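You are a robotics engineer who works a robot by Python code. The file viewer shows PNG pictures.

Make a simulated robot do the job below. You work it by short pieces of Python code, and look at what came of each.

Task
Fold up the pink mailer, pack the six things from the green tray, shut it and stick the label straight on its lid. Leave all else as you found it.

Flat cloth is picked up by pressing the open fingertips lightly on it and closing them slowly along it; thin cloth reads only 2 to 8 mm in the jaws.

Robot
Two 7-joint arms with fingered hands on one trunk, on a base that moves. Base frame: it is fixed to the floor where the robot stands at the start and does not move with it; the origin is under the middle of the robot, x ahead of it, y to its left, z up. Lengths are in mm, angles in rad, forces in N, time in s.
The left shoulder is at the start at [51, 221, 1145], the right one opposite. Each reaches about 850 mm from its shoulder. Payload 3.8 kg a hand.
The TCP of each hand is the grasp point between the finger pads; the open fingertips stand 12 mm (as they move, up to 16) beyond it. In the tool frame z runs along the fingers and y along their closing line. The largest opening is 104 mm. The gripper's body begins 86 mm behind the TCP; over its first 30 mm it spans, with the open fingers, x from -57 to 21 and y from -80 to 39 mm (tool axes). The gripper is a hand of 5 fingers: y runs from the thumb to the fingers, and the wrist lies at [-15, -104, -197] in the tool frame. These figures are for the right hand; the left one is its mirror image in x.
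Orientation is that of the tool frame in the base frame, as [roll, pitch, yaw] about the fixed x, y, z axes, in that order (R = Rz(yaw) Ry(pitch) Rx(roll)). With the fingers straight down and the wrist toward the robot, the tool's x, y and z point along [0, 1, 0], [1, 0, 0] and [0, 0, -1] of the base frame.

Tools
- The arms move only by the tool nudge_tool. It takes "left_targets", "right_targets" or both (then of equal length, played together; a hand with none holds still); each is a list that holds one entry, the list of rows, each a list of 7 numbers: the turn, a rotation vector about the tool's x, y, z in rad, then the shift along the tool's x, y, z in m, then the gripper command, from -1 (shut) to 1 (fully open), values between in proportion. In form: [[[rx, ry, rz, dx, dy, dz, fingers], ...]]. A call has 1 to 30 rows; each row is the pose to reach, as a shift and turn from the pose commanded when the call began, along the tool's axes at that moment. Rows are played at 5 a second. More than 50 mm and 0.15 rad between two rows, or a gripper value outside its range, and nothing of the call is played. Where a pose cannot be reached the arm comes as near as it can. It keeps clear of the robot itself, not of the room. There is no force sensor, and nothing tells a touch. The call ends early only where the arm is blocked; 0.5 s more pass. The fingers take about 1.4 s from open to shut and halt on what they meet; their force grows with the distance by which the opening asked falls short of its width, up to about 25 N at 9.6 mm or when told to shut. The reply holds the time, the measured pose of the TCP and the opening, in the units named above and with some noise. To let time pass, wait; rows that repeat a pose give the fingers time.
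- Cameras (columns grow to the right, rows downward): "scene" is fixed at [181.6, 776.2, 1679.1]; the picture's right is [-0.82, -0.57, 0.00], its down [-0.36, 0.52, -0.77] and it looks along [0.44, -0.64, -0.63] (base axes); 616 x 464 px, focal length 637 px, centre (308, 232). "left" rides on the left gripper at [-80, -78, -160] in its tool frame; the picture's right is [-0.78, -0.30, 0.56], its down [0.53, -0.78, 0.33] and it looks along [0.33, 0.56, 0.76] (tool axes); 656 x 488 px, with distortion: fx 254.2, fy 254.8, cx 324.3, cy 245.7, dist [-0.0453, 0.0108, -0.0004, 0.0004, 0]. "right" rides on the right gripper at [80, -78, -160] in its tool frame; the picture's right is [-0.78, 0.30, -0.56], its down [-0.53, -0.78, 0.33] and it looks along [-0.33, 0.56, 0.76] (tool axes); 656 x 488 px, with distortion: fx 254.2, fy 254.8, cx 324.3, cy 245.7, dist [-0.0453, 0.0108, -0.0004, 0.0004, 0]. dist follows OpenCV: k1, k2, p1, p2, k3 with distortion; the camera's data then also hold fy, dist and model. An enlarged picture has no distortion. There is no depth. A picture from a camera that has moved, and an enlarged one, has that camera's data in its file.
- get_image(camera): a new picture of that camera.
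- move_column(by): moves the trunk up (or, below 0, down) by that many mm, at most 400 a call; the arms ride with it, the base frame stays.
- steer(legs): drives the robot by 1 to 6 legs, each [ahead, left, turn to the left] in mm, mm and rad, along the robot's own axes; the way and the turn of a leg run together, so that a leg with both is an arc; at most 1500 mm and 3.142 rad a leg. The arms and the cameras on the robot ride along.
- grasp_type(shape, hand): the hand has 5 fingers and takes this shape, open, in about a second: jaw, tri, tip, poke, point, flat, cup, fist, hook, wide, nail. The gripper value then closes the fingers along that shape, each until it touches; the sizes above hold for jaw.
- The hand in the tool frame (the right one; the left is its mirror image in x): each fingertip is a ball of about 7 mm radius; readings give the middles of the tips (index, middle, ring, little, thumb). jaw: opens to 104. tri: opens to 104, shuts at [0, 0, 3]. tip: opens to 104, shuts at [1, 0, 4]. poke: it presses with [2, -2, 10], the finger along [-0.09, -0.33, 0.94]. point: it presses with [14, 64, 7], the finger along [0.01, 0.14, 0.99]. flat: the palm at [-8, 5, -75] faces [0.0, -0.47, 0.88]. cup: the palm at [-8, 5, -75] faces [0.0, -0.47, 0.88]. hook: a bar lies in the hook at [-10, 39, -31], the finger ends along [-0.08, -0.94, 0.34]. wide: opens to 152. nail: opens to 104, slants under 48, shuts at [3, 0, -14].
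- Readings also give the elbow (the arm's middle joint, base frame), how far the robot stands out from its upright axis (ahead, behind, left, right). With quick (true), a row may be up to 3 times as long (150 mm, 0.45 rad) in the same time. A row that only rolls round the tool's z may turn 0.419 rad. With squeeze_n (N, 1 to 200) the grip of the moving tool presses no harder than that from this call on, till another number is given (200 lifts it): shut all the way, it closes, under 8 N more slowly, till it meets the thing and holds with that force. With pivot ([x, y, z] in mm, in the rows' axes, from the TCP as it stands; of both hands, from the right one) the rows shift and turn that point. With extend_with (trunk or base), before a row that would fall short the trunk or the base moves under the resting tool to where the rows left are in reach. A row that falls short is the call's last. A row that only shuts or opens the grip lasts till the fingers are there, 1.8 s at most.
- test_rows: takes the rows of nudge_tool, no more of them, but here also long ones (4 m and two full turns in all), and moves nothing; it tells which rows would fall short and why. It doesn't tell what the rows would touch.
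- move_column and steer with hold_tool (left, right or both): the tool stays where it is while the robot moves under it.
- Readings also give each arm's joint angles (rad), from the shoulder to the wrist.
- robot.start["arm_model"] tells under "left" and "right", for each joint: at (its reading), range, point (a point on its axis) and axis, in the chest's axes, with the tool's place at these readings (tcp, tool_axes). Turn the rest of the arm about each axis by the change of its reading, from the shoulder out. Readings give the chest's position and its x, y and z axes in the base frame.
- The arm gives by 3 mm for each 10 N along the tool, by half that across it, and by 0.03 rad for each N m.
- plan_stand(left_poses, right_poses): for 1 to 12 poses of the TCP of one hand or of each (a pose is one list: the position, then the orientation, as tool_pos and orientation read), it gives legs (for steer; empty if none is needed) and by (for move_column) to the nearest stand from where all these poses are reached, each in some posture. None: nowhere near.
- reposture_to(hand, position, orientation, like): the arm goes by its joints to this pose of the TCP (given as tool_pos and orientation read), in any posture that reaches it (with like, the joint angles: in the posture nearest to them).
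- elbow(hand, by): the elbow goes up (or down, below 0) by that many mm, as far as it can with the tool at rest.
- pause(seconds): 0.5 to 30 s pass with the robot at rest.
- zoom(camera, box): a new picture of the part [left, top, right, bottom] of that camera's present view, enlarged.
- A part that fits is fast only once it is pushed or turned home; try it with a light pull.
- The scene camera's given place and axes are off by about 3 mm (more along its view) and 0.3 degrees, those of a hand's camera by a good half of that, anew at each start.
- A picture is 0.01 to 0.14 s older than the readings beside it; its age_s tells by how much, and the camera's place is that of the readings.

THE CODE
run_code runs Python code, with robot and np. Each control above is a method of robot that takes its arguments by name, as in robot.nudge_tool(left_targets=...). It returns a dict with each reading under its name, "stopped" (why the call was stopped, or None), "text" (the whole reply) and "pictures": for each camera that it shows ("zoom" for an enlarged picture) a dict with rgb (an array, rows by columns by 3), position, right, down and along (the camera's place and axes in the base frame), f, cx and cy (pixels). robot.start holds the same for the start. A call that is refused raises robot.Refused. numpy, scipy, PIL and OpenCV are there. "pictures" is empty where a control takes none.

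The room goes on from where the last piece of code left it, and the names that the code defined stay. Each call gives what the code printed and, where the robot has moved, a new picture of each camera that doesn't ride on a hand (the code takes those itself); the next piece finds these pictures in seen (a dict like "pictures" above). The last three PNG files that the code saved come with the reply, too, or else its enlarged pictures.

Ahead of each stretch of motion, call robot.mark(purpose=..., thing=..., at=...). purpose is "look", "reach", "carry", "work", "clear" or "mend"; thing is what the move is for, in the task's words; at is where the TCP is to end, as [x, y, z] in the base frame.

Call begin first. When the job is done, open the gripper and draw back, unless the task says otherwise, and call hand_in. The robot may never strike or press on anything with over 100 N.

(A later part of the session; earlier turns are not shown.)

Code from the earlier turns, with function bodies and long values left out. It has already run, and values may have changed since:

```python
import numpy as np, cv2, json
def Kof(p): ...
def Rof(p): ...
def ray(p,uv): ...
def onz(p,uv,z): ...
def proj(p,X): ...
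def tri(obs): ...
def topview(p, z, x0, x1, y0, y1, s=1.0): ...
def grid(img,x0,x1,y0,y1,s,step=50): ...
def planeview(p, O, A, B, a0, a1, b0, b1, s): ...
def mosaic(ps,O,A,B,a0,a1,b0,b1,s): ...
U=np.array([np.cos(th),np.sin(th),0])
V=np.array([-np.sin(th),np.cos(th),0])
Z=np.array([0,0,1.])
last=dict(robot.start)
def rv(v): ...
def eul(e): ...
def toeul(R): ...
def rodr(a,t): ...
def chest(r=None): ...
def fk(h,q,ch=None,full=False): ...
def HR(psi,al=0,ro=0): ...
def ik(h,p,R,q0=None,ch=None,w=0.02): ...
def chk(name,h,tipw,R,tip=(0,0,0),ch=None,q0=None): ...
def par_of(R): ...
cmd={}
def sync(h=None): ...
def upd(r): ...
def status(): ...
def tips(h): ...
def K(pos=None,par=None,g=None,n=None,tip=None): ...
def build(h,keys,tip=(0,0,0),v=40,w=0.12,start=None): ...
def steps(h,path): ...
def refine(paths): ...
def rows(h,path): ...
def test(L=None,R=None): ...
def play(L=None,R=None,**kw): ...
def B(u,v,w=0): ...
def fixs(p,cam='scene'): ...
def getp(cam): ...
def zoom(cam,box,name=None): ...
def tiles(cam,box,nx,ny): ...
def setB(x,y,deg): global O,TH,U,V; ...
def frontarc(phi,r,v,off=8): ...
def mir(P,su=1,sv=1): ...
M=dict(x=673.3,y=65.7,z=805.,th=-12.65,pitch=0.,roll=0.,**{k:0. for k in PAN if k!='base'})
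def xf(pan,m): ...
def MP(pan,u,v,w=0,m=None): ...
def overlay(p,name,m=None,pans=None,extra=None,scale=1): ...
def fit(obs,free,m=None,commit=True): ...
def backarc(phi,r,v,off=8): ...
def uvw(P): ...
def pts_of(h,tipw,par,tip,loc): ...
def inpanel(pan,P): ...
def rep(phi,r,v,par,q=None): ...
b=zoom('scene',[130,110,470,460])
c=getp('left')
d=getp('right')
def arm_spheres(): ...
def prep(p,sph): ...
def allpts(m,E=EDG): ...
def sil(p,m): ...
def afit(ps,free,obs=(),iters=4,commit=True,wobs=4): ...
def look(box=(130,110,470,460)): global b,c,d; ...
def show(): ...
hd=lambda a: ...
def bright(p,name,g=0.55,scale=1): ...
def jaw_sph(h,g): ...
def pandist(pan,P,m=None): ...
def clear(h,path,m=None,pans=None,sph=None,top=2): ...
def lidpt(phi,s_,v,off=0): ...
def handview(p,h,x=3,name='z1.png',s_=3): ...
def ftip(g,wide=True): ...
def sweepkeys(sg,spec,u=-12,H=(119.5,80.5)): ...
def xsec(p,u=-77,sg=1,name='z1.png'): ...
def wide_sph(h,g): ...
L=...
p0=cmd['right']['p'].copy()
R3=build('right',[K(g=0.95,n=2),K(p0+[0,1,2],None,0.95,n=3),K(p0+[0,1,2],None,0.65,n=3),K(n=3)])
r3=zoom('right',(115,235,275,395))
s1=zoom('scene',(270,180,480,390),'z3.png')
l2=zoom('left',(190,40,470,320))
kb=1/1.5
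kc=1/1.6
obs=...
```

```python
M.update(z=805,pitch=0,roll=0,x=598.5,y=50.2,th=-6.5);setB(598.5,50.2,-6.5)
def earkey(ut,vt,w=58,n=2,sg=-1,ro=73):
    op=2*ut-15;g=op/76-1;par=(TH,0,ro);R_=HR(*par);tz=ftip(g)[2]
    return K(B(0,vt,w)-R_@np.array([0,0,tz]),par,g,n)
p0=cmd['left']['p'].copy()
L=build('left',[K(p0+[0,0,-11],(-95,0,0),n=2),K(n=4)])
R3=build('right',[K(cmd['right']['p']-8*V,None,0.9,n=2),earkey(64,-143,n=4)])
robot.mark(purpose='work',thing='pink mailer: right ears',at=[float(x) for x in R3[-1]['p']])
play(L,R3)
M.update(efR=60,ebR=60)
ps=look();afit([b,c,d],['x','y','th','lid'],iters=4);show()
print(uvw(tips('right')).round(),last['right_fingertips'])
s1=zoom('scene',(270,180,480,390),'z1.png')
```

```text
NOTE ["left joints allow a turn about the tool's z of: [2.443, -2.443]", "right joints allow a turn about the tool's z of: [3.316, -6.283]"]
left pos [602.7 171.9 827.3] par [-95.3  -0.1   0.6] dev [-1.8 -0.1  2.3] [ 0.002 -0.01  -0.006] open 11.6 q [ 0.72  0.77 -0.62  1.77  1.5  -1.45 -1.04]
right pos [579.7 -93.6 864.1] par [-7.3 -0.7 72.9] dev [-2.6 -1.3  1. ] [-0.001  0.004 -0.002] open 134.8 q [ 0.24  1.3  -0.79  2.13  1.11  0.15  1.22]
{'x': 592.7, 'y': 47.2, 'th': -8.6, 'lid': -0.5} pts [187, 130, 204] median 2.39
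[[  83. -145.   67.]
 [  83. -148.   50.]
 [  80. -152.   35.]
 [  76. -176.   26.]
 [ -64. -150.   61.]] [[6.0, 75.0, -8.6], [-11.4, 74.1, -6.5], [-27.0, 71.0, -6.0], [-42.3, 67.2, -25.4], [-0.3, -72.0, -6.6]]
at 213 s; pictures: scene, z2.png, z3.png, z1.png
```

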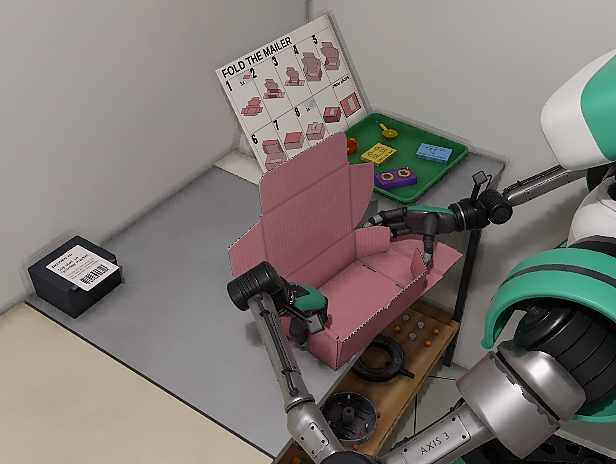

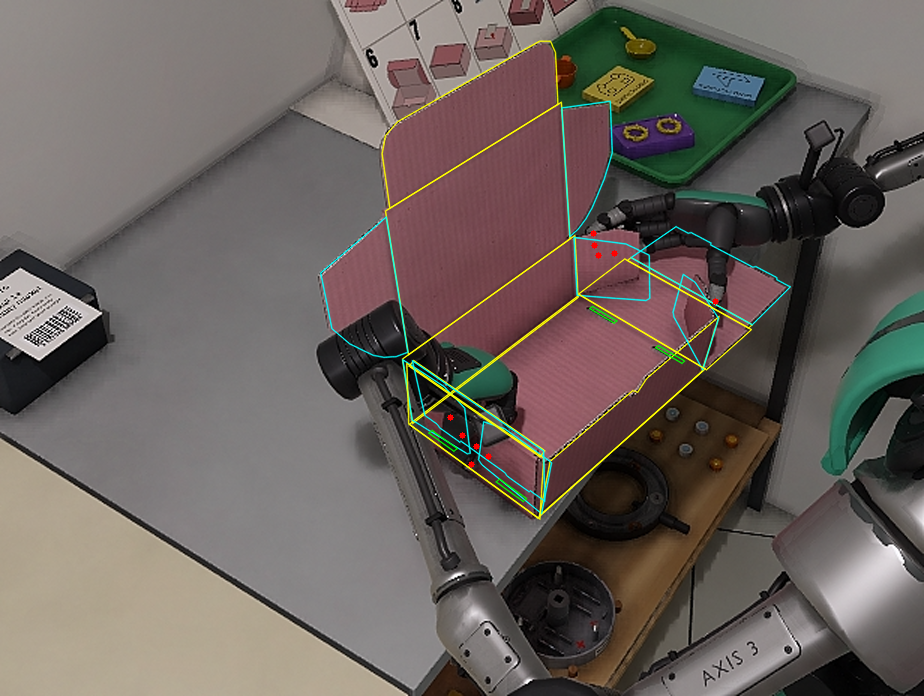

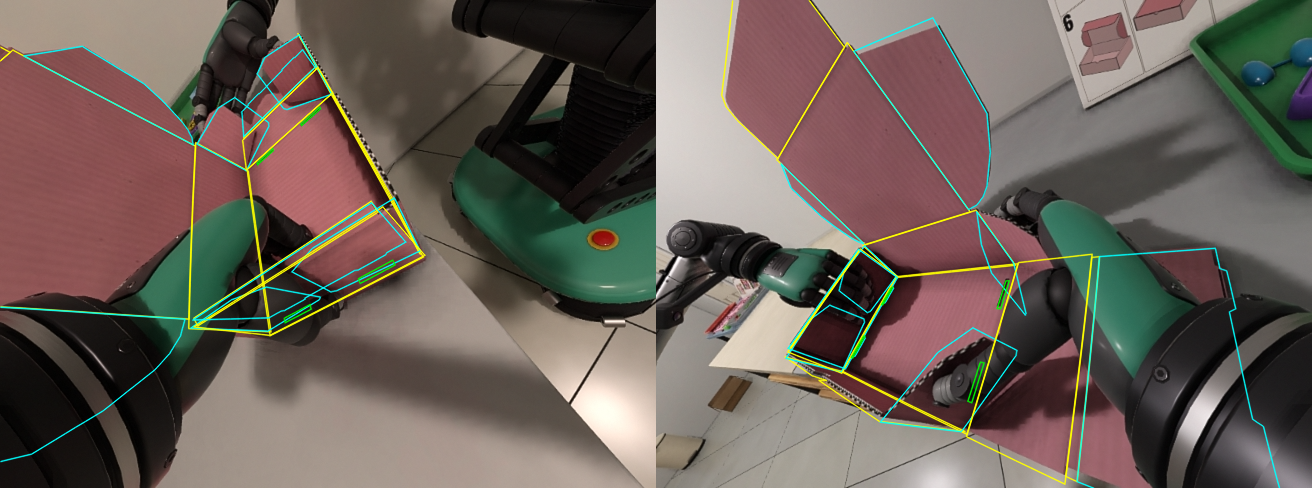

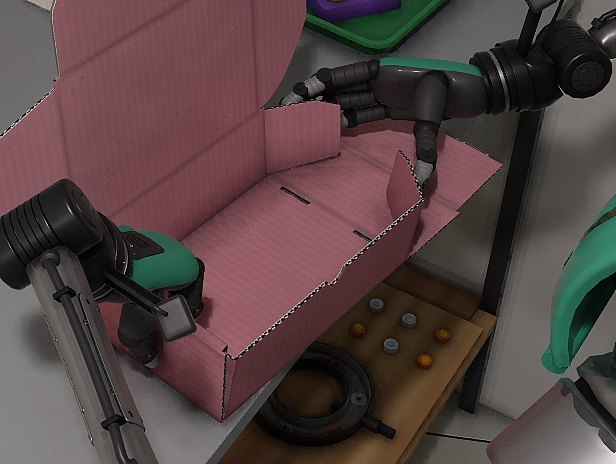

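```python
def FT(F,T,w=58,n=2,ro=73,dist=None):
    F=np.array(F,float);T=np.array(T,float);dv=F-T;dd=dist or np.linalg.norm(dv);psi=np.degrees(np.arctan2(dv[1],dv[0]))
    g=(dd-15)/76-1;par=(TH+psi,0,ro);R_=HR(*par);mid=(F+T)/2
    return K(B(mid[0],mid[1],w)-R_@np.array([0,0,ftip(g)[2]]),par,g,n)
p0=cmd['left']['p'].copy()
L=build('left',[K((p0[0],p0[1],807),(-96,0,0),n=3),K(n=3)])
k1=FT((76,-205),(-26,-228),n=3,dist=105)
R3=build('right',[K(cmd['right']['p']-48*V+6*U,(TH+5,0,73),0.8,n=3),k1])
robot.mark(purpose='reach',thing='pink mailer: right ears',at=[float(x) for x in R3[-1]['p']])
play(L,R3)
M.update(efR=30,ebR=15)
ps=look();afit([b,c,d],['x','y','th','lid'],iters=4);show()
print(uvw(tips('right')).round(),last['right_fingertips'],uvw(tips('left')).round())
s1=zoom('scene',(270,180,480,390),'z1.png')
```

```text
NOTE ["left joints allow a turn about the tool's z of: [2.269, -2.967]", "right joints allow a turn about the tool's z of: [0.175, -2.269]"]
left pos [602.5 172.3 819.4] par [-96.3   0.2   1.1] dev [-2.   0.3 12.4] [-0.006 -0.019 -0.005] open 13.3 q [ 0.71  0.76 -0.63  1.74  1.5  -1.45 -1.09]
right pos [ 582.9 -176.6  867.1] par [ 3.6 -0.3 72.9] dev [-2.5 -0.9  2.5] [-0.001  0.002 -0.004] open 89.0 q [ 0.64  1.44 -1.15  1.87  0.2   0.54  2.22]
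{'x': 592.3, 'y': 47.4, 'th': -8.6, 'lid': -1.0} pts [210, 165, 223] median 2.79
[[  74. -207.   67.]
 [  75. -211.   51.]
 [  78. -219.   36.]
 [  82. -239.   26.]
 [ -27. -231.   62.]] [[6.1, 52.1, 3.4], [-10.5, 52.2, 4.3], [-26.8, 53.1, 0.0], [-43.0, 53.3, -16.5], [0.5, -51.7, 3.3]] [[-13. 115.  12.]
 [  2. 114.  13.]
 [ 20. 114.  15.]
 [ 34. 115.  27.]
 [ -9. 134.  15.]]
at 215 s; pictures: scene, z2.png, z3.png, z1.png
```

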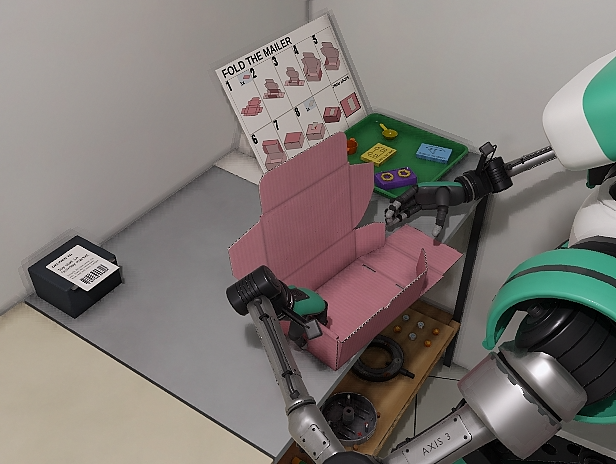

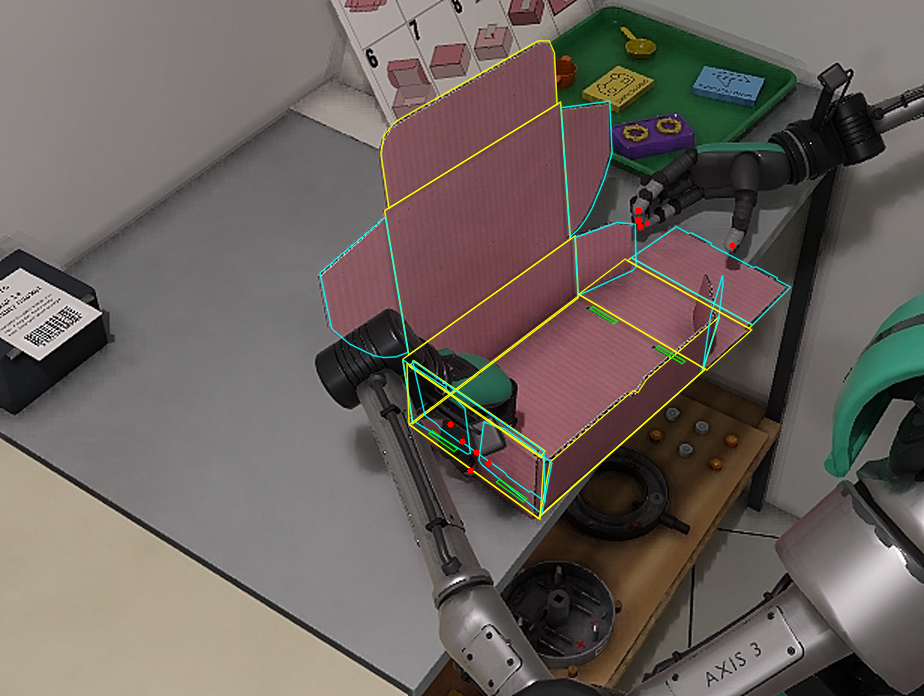

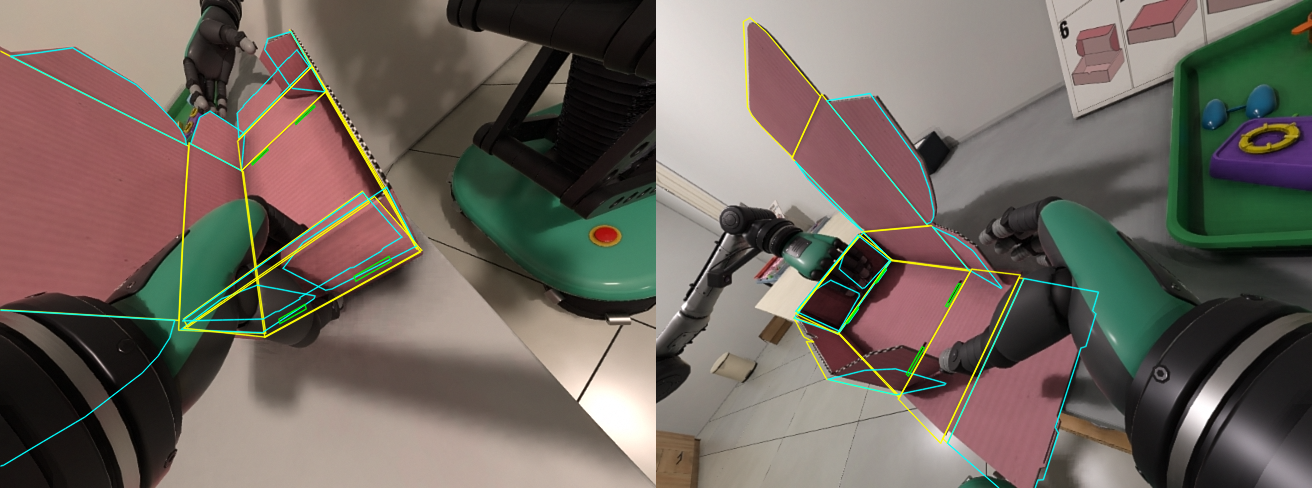

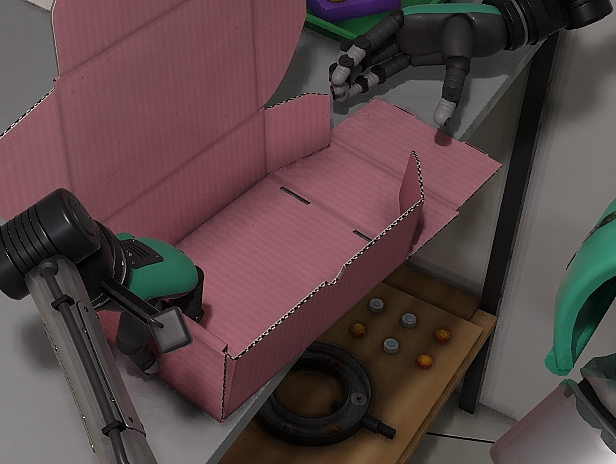

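```python
setB(595,47.6,-8.6)
ks=[FT((84,-187),(-18,-212),n=2,dist=105),FT((52,-172),(-50,-197),n=2,dist=105),FT((42,-148),(-61,-168),n=2,dist=105),FT((45,-125),(-59,-137),n=2,dist=105),FT((49,-100),(-56,-104),n=2,dist=105),FT((52.5,-84),(-52.5,-84),n=2,dist=105)]
R3=build('right',ks)
test(None,R3)
robot.mark(purpose='work',thing='pink mailer: right ears',at=[float(x) for x in R3[-1]['p']])
play(None,R3)
M.update(efR=148,ebR=148)
ps=look();afit([b,c,d],['x','y','th','lid'],iters=4);show()
print(uvw(tips('right')).round())
r3=zoom('right',(60,200,330,420));q=bright(r3,'z1.png',0.45,scale=1.6)
```

```text
12 rows; every row is in reach
right fingertips at the last pose, as now bent (base frame): [[632.0, -43.0, 871.0], [631.0, -48.0, 854.0], [631.0, -57.0, 840.0], [628.0, -78.0, 830.0], [529.0, -30.0, 865.0]]
NOTE ["right joints allow a turn about the tool's z of: [2.443, -6.283]"]
left pos [602.5 172.4 819.3] par [-96.3   0.2   1.1] dev [-2.   0.4 12.3] [-0.006 -0.019 -0.005] open 13.3 q [ 0.71  0.76 -0.63  1.74  1.5  -1.45 -1.09]
right pos [578.6 -40.9 866.2] par [-8.3  0.1 73.1] dev [-3.1 -0.4  1.6] [ 0.001 -0.001  0.003] open 88.4 q [-0.01  0.95 -0.48  2.17  0.68 -0.14  1.4 ]
{'x': 592.5, 'y': 47.9, 'th': -8.6, 'lid': -0.0} pts [179, 149, 135] median 2.33
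[[  45.  -84.   65.]
 [  48.  -89.   49.]
 [  53.  -98.   36.]
 [  53. -118.   25.]
 [ -44.  -84.   60.]]
at 219 s; pictures: scene, z2.png, z3.png, z1.png
```

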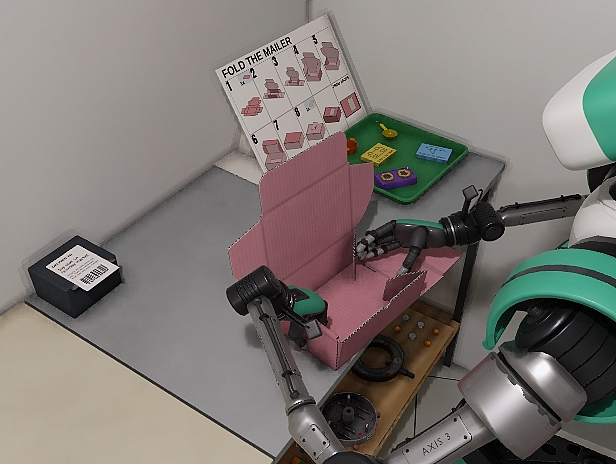

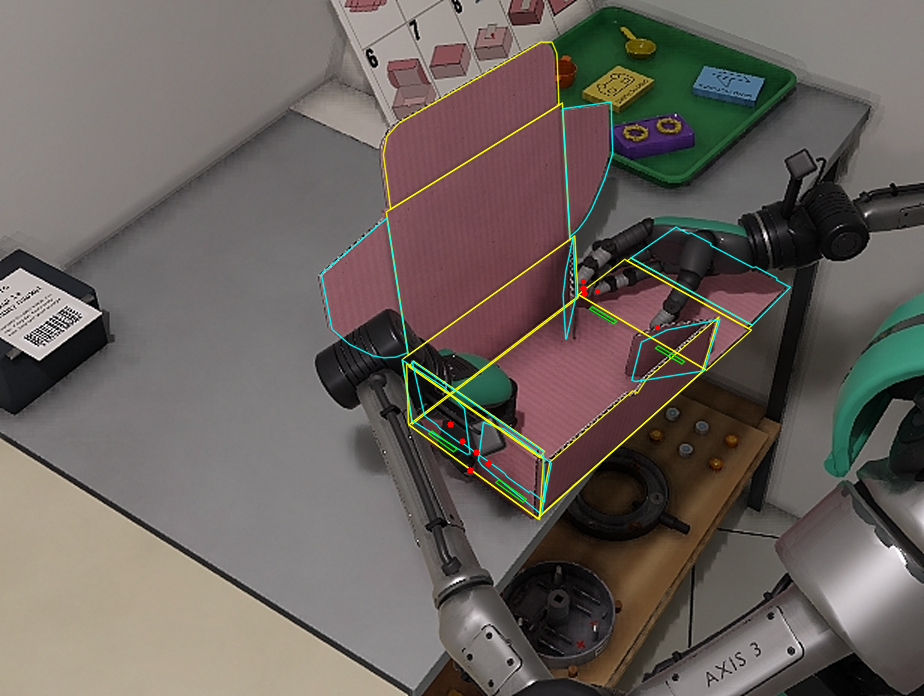

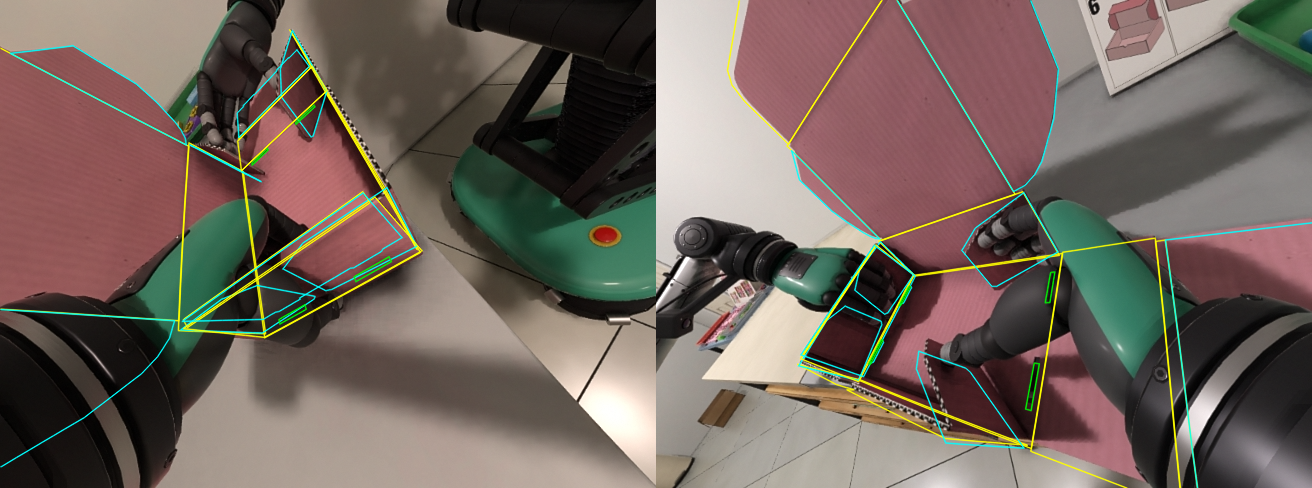

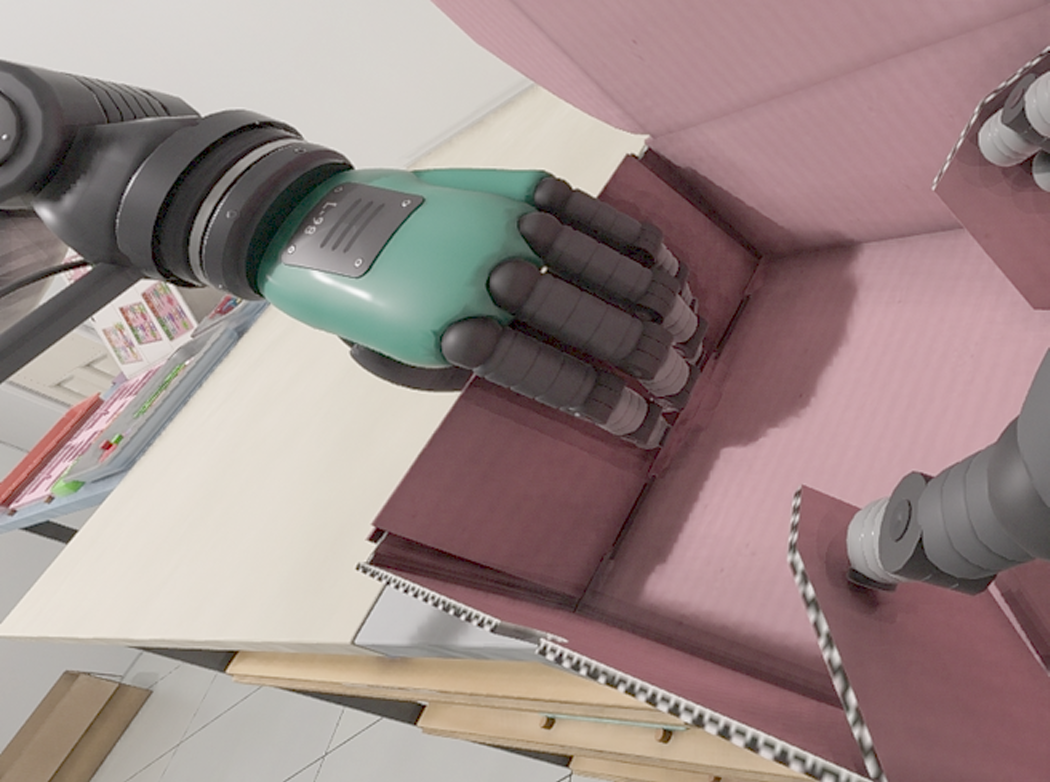

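```python
ks=[FT((64,-74),(-64,-74),n=3)]
R3=build('right',ks)
play(None,R3)
print(uvw(tips('right')).round())
s1=zoom('scene',(270,180,480,390),'z1.png')
l2=zoom('left',(170,10,470,310));bright(l2,'z2.png',0.7,scale=1.5);
```

```text
NOTE ["right joints allow a turn about the tool's z of: [2.443, -6.283]"]
left pos [602.5 172.4 819.2] par [-96.3   0.2   1.1] dev [-2.   0.4 12.2] [-0.006 -0.019 -0.005] open 13.3 q [ 0.71  0.76 -0.63  1.74  1.5  -1.45 -1.09]
right pos [578.5 -25.1 863.9] par [-8.3  0.1 72.9] dev [-2.8  0.6  0.8] [-0.001 -0.001  0.003] open 120.3 q [-0.    0.87 -0.49  2.17  0.65 -0.19  1.38]
[[  63.  -73.   64.]
 [  60.  -75.   48.]
 [  61.  -84.   34.]
 [  59. -107.   24.]
 [ -71.  -77.   61.]]
at 220 s; pictures: scene, z1.png, z2.png
```

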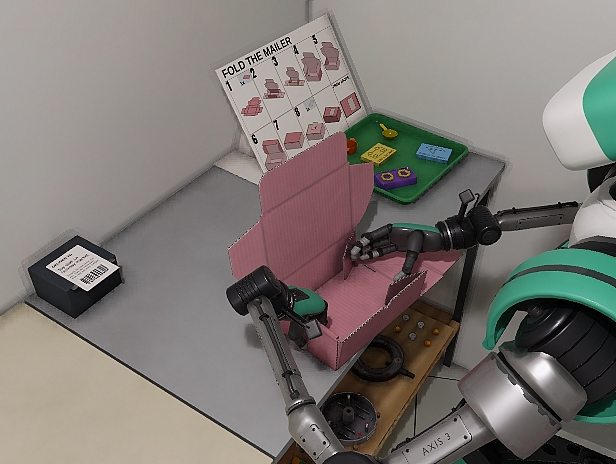

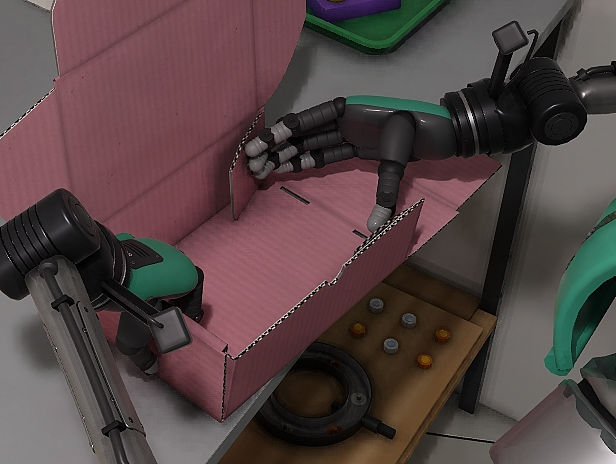

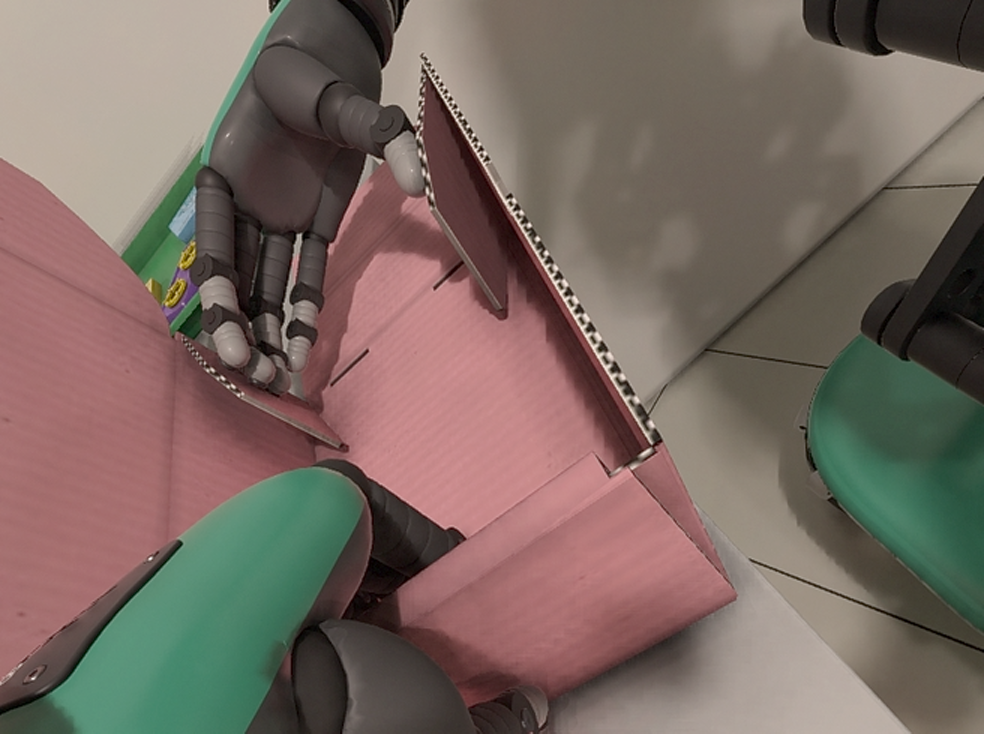

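```python
def hh(path,h='right',sph=None,other=None,osph=None):
    o='left' if h=='right' else 'right'
    So,no=(osph or wide_sph)(o,cmd[o]['g']);Ro=eul(last[o+'_orientation']);Po=np.array(last[o+'_tool_pos'])+So[:,:3]@Ro.T
    el=np.array(last[o+'_elbow']);wr=Po[no.index('wrist')]
    Pf=np.linspace(wr,el,8);Po=np.vstack([Po,Pf]);ro_=np.r_[So[:,3],np.full(8,42.)];no=no+['forearm']*8
    for i,s_ in enumerate(path):
        S,nm=(sph or wide_sph)(h,s_['g']);P=s_['p']+S[:,:3]@s_['R'].T
        D=np.linalg.norm(P[:,None]-Po[None],axis=2)-S[:,3][:,None]-ro_[None];a_,b_=np.unravel_index(D.argmin(),D.shape)
        print(i,round(D.min()),nm[a_],no[b_],end=' | ')
    print()
setB(593.5,47.7,-8.6);M.update(x=593.5,y=47.7,efR=165,ebR=165)
PK=np.array([2.7,0.5,3.])
ks=[K(B(-6,-72,95),(TH,0,62),0.0,n=3),K(B(-18,-55,135),(TH+4,5,38),-0.5,n=3),K(B(-48,25,135),(TH+14,22,8),-0.9,n=5)]
Ra=build('right',ks);clear('right',Ra,sph=wide_sph,pans=['lid','back','flR','front','iL']);hh(Ra)
kb_=[K(B(-60,100,112),(TH+18,30,0),n=3),K(B(-60,119.5,100),n=2),K(B(-60,119.5,80),n=2)]
Rb=build('right',kb_,tip=PK,start=Ra[-1]);clear('right',Rb,sph=wide_sph,pans=['lid','front','iL']);hh(Rb)
test(None,Ra+Rb)
```

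```text
0 [ -2. -74.  70.] [(12, 'back', 'f3mid'), (17, 'front', 'thmid')] low 833 f3tip
1 [ -4. -73.  82.] [(20, 'back', 'f3mid'), (23, 'flR', 'f1mid')] low 848 f3tip
2 [ -6. -72.  95.] [(28, 'back', 'f3mid'), (29, 'flR', 'f3mid')] low 863 f3tip
3 [ -9. -69. 111.] [(37, 'flR', 'f3mid'), (39, 'lid', 'f3mid')] low 883 f3tip
4 [-13. -63. 127.] [(49, 'flR', 'f3mid'), (49, 'lid', 'f3mid')] low 906 f3tip
5 [-18. -55. 135.] [(59, 'flR', 'f3mid'), (59, 'lid', 'f3mid')] low 918 f2tip
6 [-23. -45. 135.] [(60, 'front', 'thtip'), (67, 'lid', 'f3mid')] low 921 f2tip
7 [-28. -32. 135.] [(58, 'front', 'thtip'), (76, 'lid', 'f3mid')] low 924 f2tip
8 [-34. -15. 135.] [(56, 'front', 'thtip'), (86, 'lid', 'f3mid')] low 926 thtip
9 [-41.   4. 135.] [(54, 'front', 'thtip'), (96, 'lid', 'f3mid')] low 925 thtip
10 [-48.  25. 135.] [(51, 'front', 'thtip'), (92, 'iL', 'f0tip')] low 925 thtip
0 152 f0tip f3mid | 1 153 f0tip f3mid | 2 152 f0tip f3kn | 3 150 f0tip f2kn | 4 146 f0tip f2kn | 5 140 f0tip f1kn | 6 130 f0tip f1kn | 7 117 f0tip f0kn | 8 101 f0tip f0kn | 9 85 f0tip f0kn | 10 69 f0tip f0kn | 
0 [-54.  55. 128.] [(41, 'front', 'thtip'), (64, 'iL', 'f0tip')] low 917 thtip
1 [-58.  80. 121.] [(33, 'front', 'thtip'), (42, 'iL', 'thtip')] low 910 thtip
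2 [-61.  97. 114.] [(25, 'iL', 'thtip'), (26, 'front', 'thtip')] low 903 thtip
3 [-62. 110. 109.] [(14, 'iL', 'thtip'), (21, 'front', 'thtip')] low 897 thtip
4 [-61. 116. 102.] [(6, 'iL', 'thtip'), (16, 'front', 'thtip')] low 891 thtip
5 [-61. 116.  93.] [(-3, 'iL', 'thtip'), (11, 'front', 'thdist')] low 882 thtip
6 [-61. 116.  82.] [(-7, 'iL', 'thtip'), (0, 'front', 'thdist')] low 871 thtip
0 45 f0tip f0kn | 1 30 f0tip palm1 | 2 20 f0tip palm1 | 3 14 f0tip palm1 | 4 12 f0tip palm1 | 5 10 f0dist palm1 | 6 8 f2tip f0kn | 
19 rows; every row is in reach
right fingertips at the last pose, as now bent (base frame): [[595.0, 185.0, 911.0], [601.0, 169.0, 915.0], [607.0, 153.0, 923.0], [597.0, 136.0, 936.0], [514.0, 166.0, 865.0]]
at 220 s; pictures: scene
```

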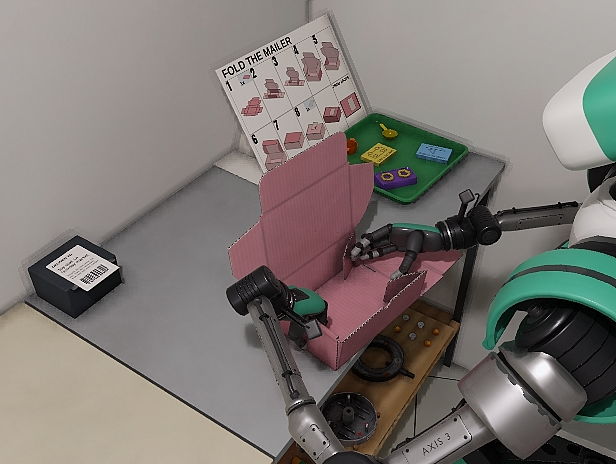

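```python
robot.mark(purpose='reach',thing='pink mailer: top of the left side wall',at=[float(x) for x in Rb[-2]['p']])
play(None,Ra)
r=upd(robot.grasp_type(shape='poke',hand='right'));cmd['right']['g']=1.0;status()
print(last['right_fingertips'])
M.update(efR=90,ebR=90)
ps=look();afit([b,c,d],['x','y','th','lid','front'],iters=4);show()
s1=zoom('scene',(270,180,480,390),'z1.png')
```

```text
NOTE ["right joints allow a turn about the tool's z of: [0.698, -4.887]"]
left pos [602.6 172.4 819. ] par [-96.4   0.3   1.1] dev [-1.9  0.4 12. ] [-0.008 -0.018 -0.007] open 13.3 q [ 0.71  0.76 -0.63  1.74  1.5  -1.45 -1.09]
right pos [549.8  80.9 942.6] par [ 5.1 22.   7.6] dev [0.  1.3 2.6] [-0.007 -0.    -0.005] open 8.1 q [ 0.83  0.31 -1.21  2.34 -0.16 -1.79  1.23]
left pos [602.6 172.4 819. ] par [-96.3   0.3   1.1] dev [-1.9  0.4 12. ] [-0.008 -0.018 -0.005] open 13.3 q [ 0.71  0.76 -0.63  1.74  1.5  -1.45 -1.09]
right pos [549.7  80.6 942.6] par [ 5.2 21.9  7.9] dev [-0.1  1.   2.6] [-0.002  0.002 -0.003] open 0.0 q [ 0.83  0.32 -1.21  2.34 -0.16 -1.79  1.23]
[[2.0, 7.3, 4.9], [-9.7, -2.2, -42.5], [-24.7, -7.2, -52.9], [-38.2, -9.5, -56.9], [10.1, 1.1, -38.5]]
{'x': 592.5, 'y': 49.5, 'th': -8.5, 'lid': 0.4, 'front': 84.6} pts [139, 183, 157] median 1.73
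at 225 s; pictures: scene, z2.png, z3.png, z1.png
```

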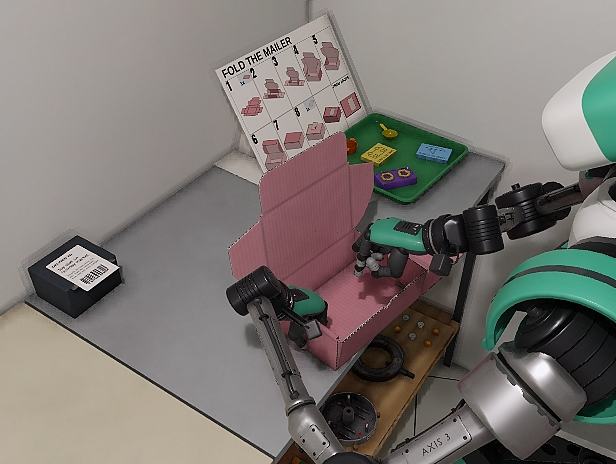

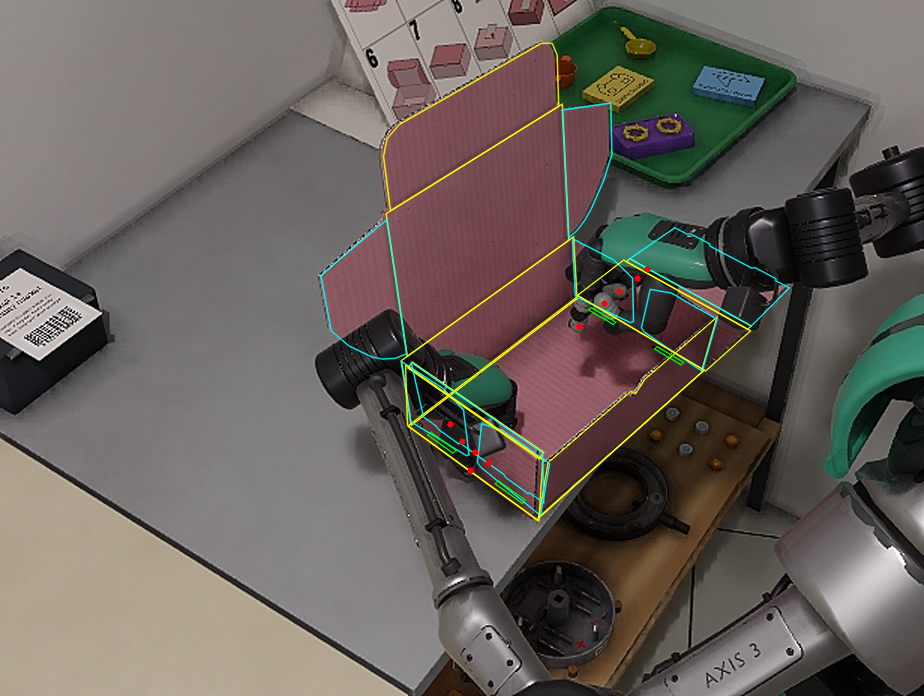

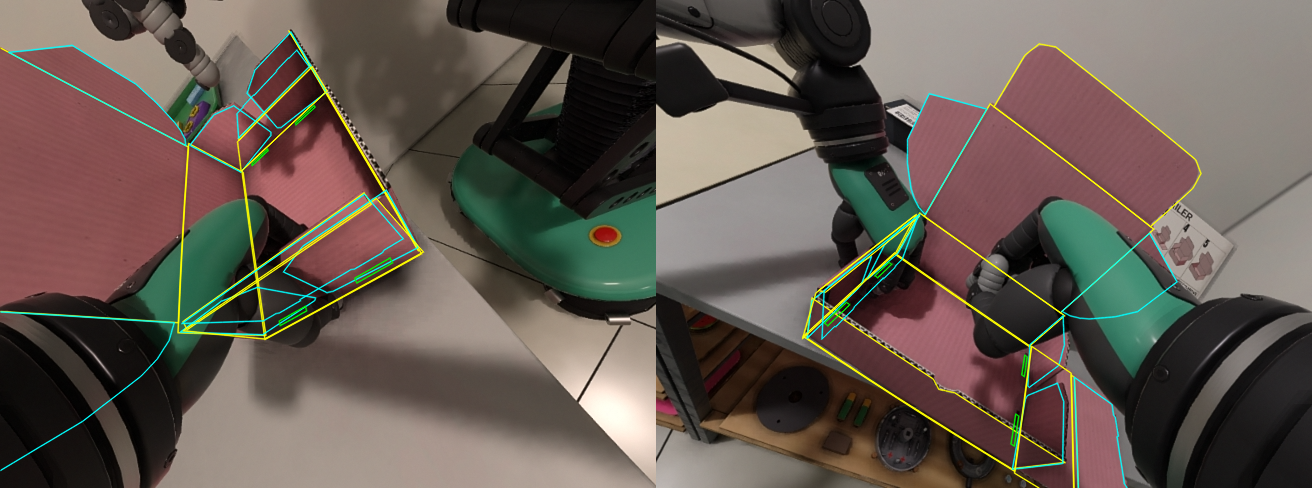

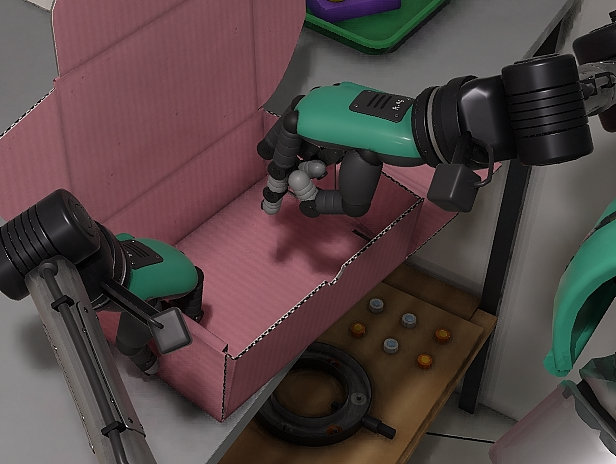

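```python
setB(593,48.5,-8.5);M.update(x=593,y=48.5)
PK=np.array([2.3,3.5,4.])
kb_=[K(B(-58,100,116),(TH+18,28,0),n=3),K(B(-59,119.5,99),n=2)]
Rb=build('right',kb_,tip=PK)
play(None,Rb)
print(last['right_fingertips'],uvw(tips('right')).round(1))
r3=zoom('right',(230,150,410,330));q=bright(r3,'z1.png',0.55,scale=1.5)
l2=zoom('left',(290,100,450,280));bright(l2,'z2.png',0.7,scale=1.5)
s2=zoom('scene',(295,300,375,380));bright(s2,'z3.png',0.7,scale=1.5);
```

```text
NOTE ["right joints allow a turn about the tool's z of: [0.698, -4.712]"]
left pos [602.6 172.4 818.9] par [-96.3   0.3   1.1] dev [-1.9  0.4 11.9] [-0.008 -0.018 -0.005] open 13.4 q [ 0.71  0.76 -0.63  1.74  1.5  -1.45 -1.09]
right pos [546.8 172.2 907.8] par [ 9.4 28.1  0.1] dev [-1.  -0.1  1.9] [ 0.001 -0.002 -0.003] open 0.0 q [ 0.89  0.06 -1.44  2.02 -0.35 -1.74  1.24]
[[2.4, 0.3, 2.8], [-9.6, -4.1, -47.1], [-24.5, -6.8, -55.2], [-37.4, -8.8, -60.9], [5.4, -3.1, -40.8]] [[-63.2 118.3 100.5]
 [-85.6  98.4 142.4]
 [-86.9  82.3 148.3]
 [-87.2  68.7 152.3]
 [-86.5 113.9 137.3]]
at 226 s; pictures: scene, z1.png, z2.png, z3.png
```

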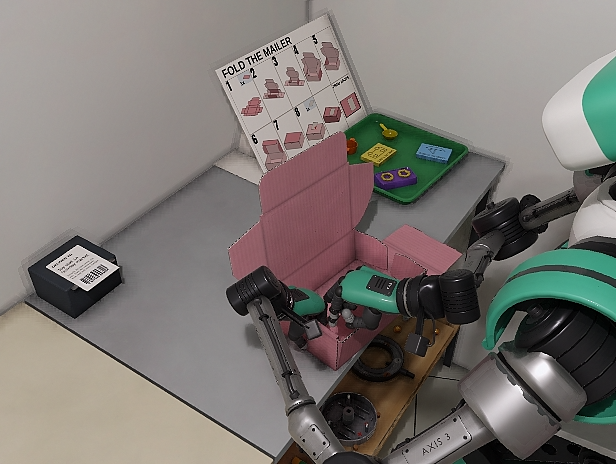

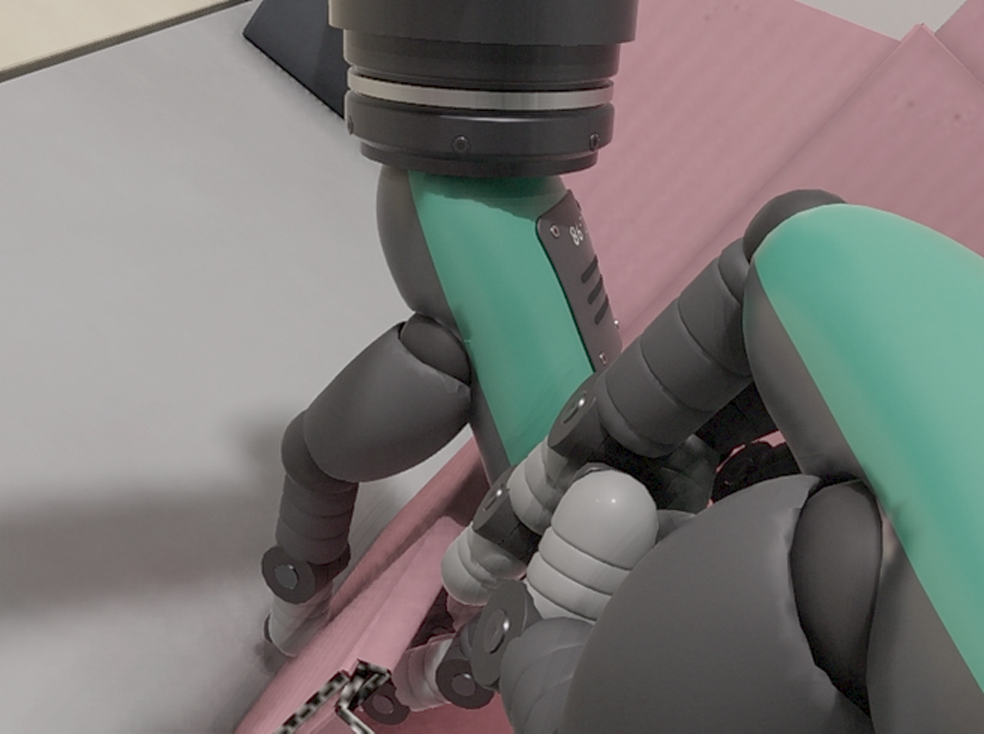

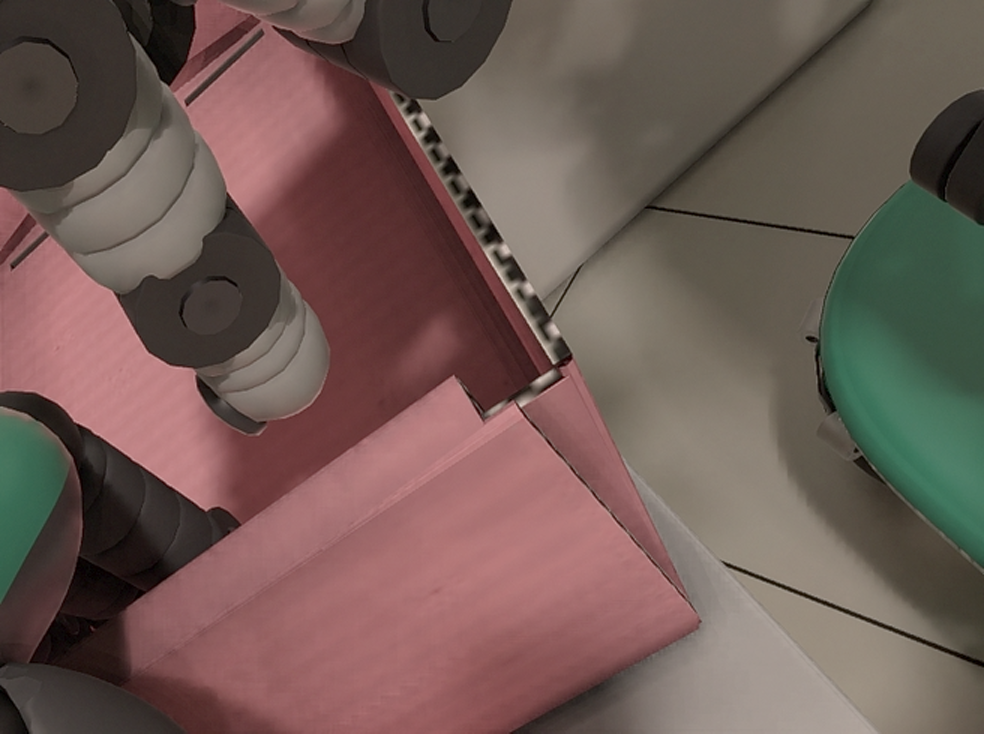

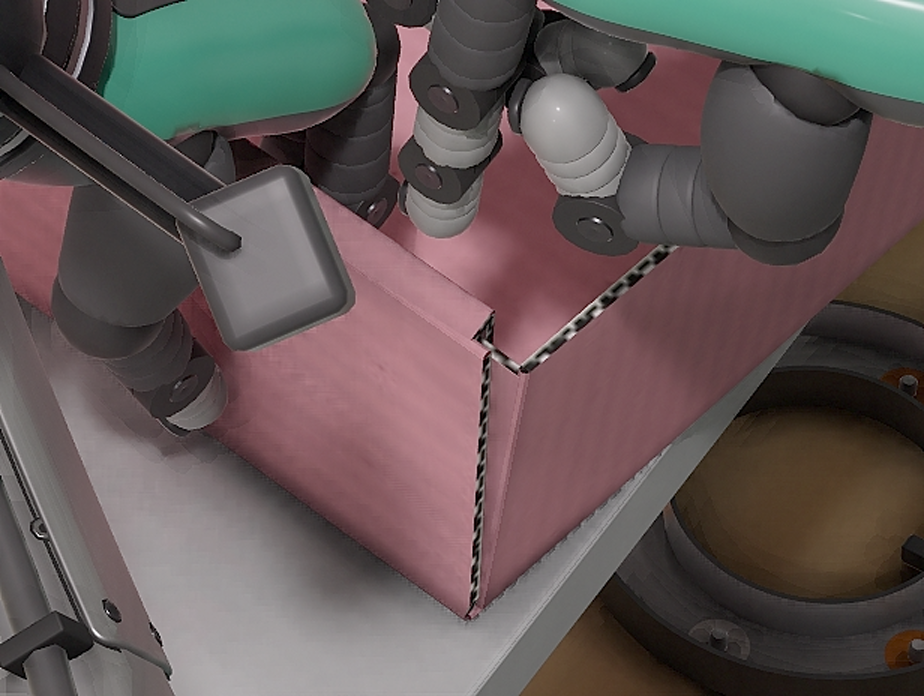

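```python
def tri2(obs):
    A=np.zeros((3,3));bb=np.zeros(3)
    for p,px in obs:
        dd=ray(p,*px) if False else None
        x_=(px[0]-p['cx'])/p['f'];y_=(px[1]-p['cy'])/p['f'];dd=np.array(p['right'])*x_+np.array(p['down'])*y_+np.array(p['along']);dd/=np.linalg.norm(dd)
        Pm=np.eye(3)-np.outer(dd,dd);A+=Pm;bb+=Pm@np.array(p['position'])
    return np.linalg.solve(A,bb)
kb=1/1.5
T_=tri2([(r3,(472*kb,570*kb)),(l2,(272*kb,362*kb)),(s2,(442*kb,206*kb))]);A_=tri2([(r3,(359*kb,660*kb)),(l2,(457*kb,377*kb)),(s2,(491*kb,311*kb))])
print(uvw(T_).round(1),uvw(A_).round(1))
```

```text
[-63.6 119.4 101.4] [-78.4 122.6  84.1]
at 226 s; pictures: none, as the robot has not moved
```

```python
p0=cmd['right']['p'].copy()
Rb=build('right',[K(p0+4*V+2*U-8*Z,n=2),K(p0+4*V+2*U-23*Z,n=3),K(n=1)])
robot.mark(purpose='work',thing='pink mailer: left inner wall, tabs into slots',at=[float(x) for x in Rb[-1]['p']])
play(None,Rb)
print(last['right_fingertips'][0],uvw(tips('right')[0]).round(1))
r3=zoom('right',(230,200,410,380));q=bright(r3,'z1.png',0.55,scale=1.5)
l2=zoom('left',(290,100,450,280));bright(l2,'z2.png',0.7,scale=1.5)
s2=zoom('scene',(295,300,375,380));bright(s2,'z3.png',0.7,scale=1.5);
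```

```text
NOTE ["right joints allow a turn about the tool's z of: [0.698, -4.712]"]
left pos [602.4 171.8 818. ] par [-96.3   0.2   1.1] dev [-2.1 -0.2 11. ] [-0.006 -0.019 -0.005] open 13.3 q [ 0.71  0.76 -0.63  1.74  1.5  -1.45 -1.09]
right pos [548.5 176.  889.8] par [ 9.4 28.6  0.3] dev [-1.9  0.   6.9] [ 0.008 -0.01  -0.002] open 0.0 q [ 0.88  0.06 -1.47  1.98 -0.37 -1.7   1.28]
[1.7, 0.6, 3.2] [-61.4 121.8  82.3]
at 228 s; pictures: scene, z1.png, z2.png, z3.png
```

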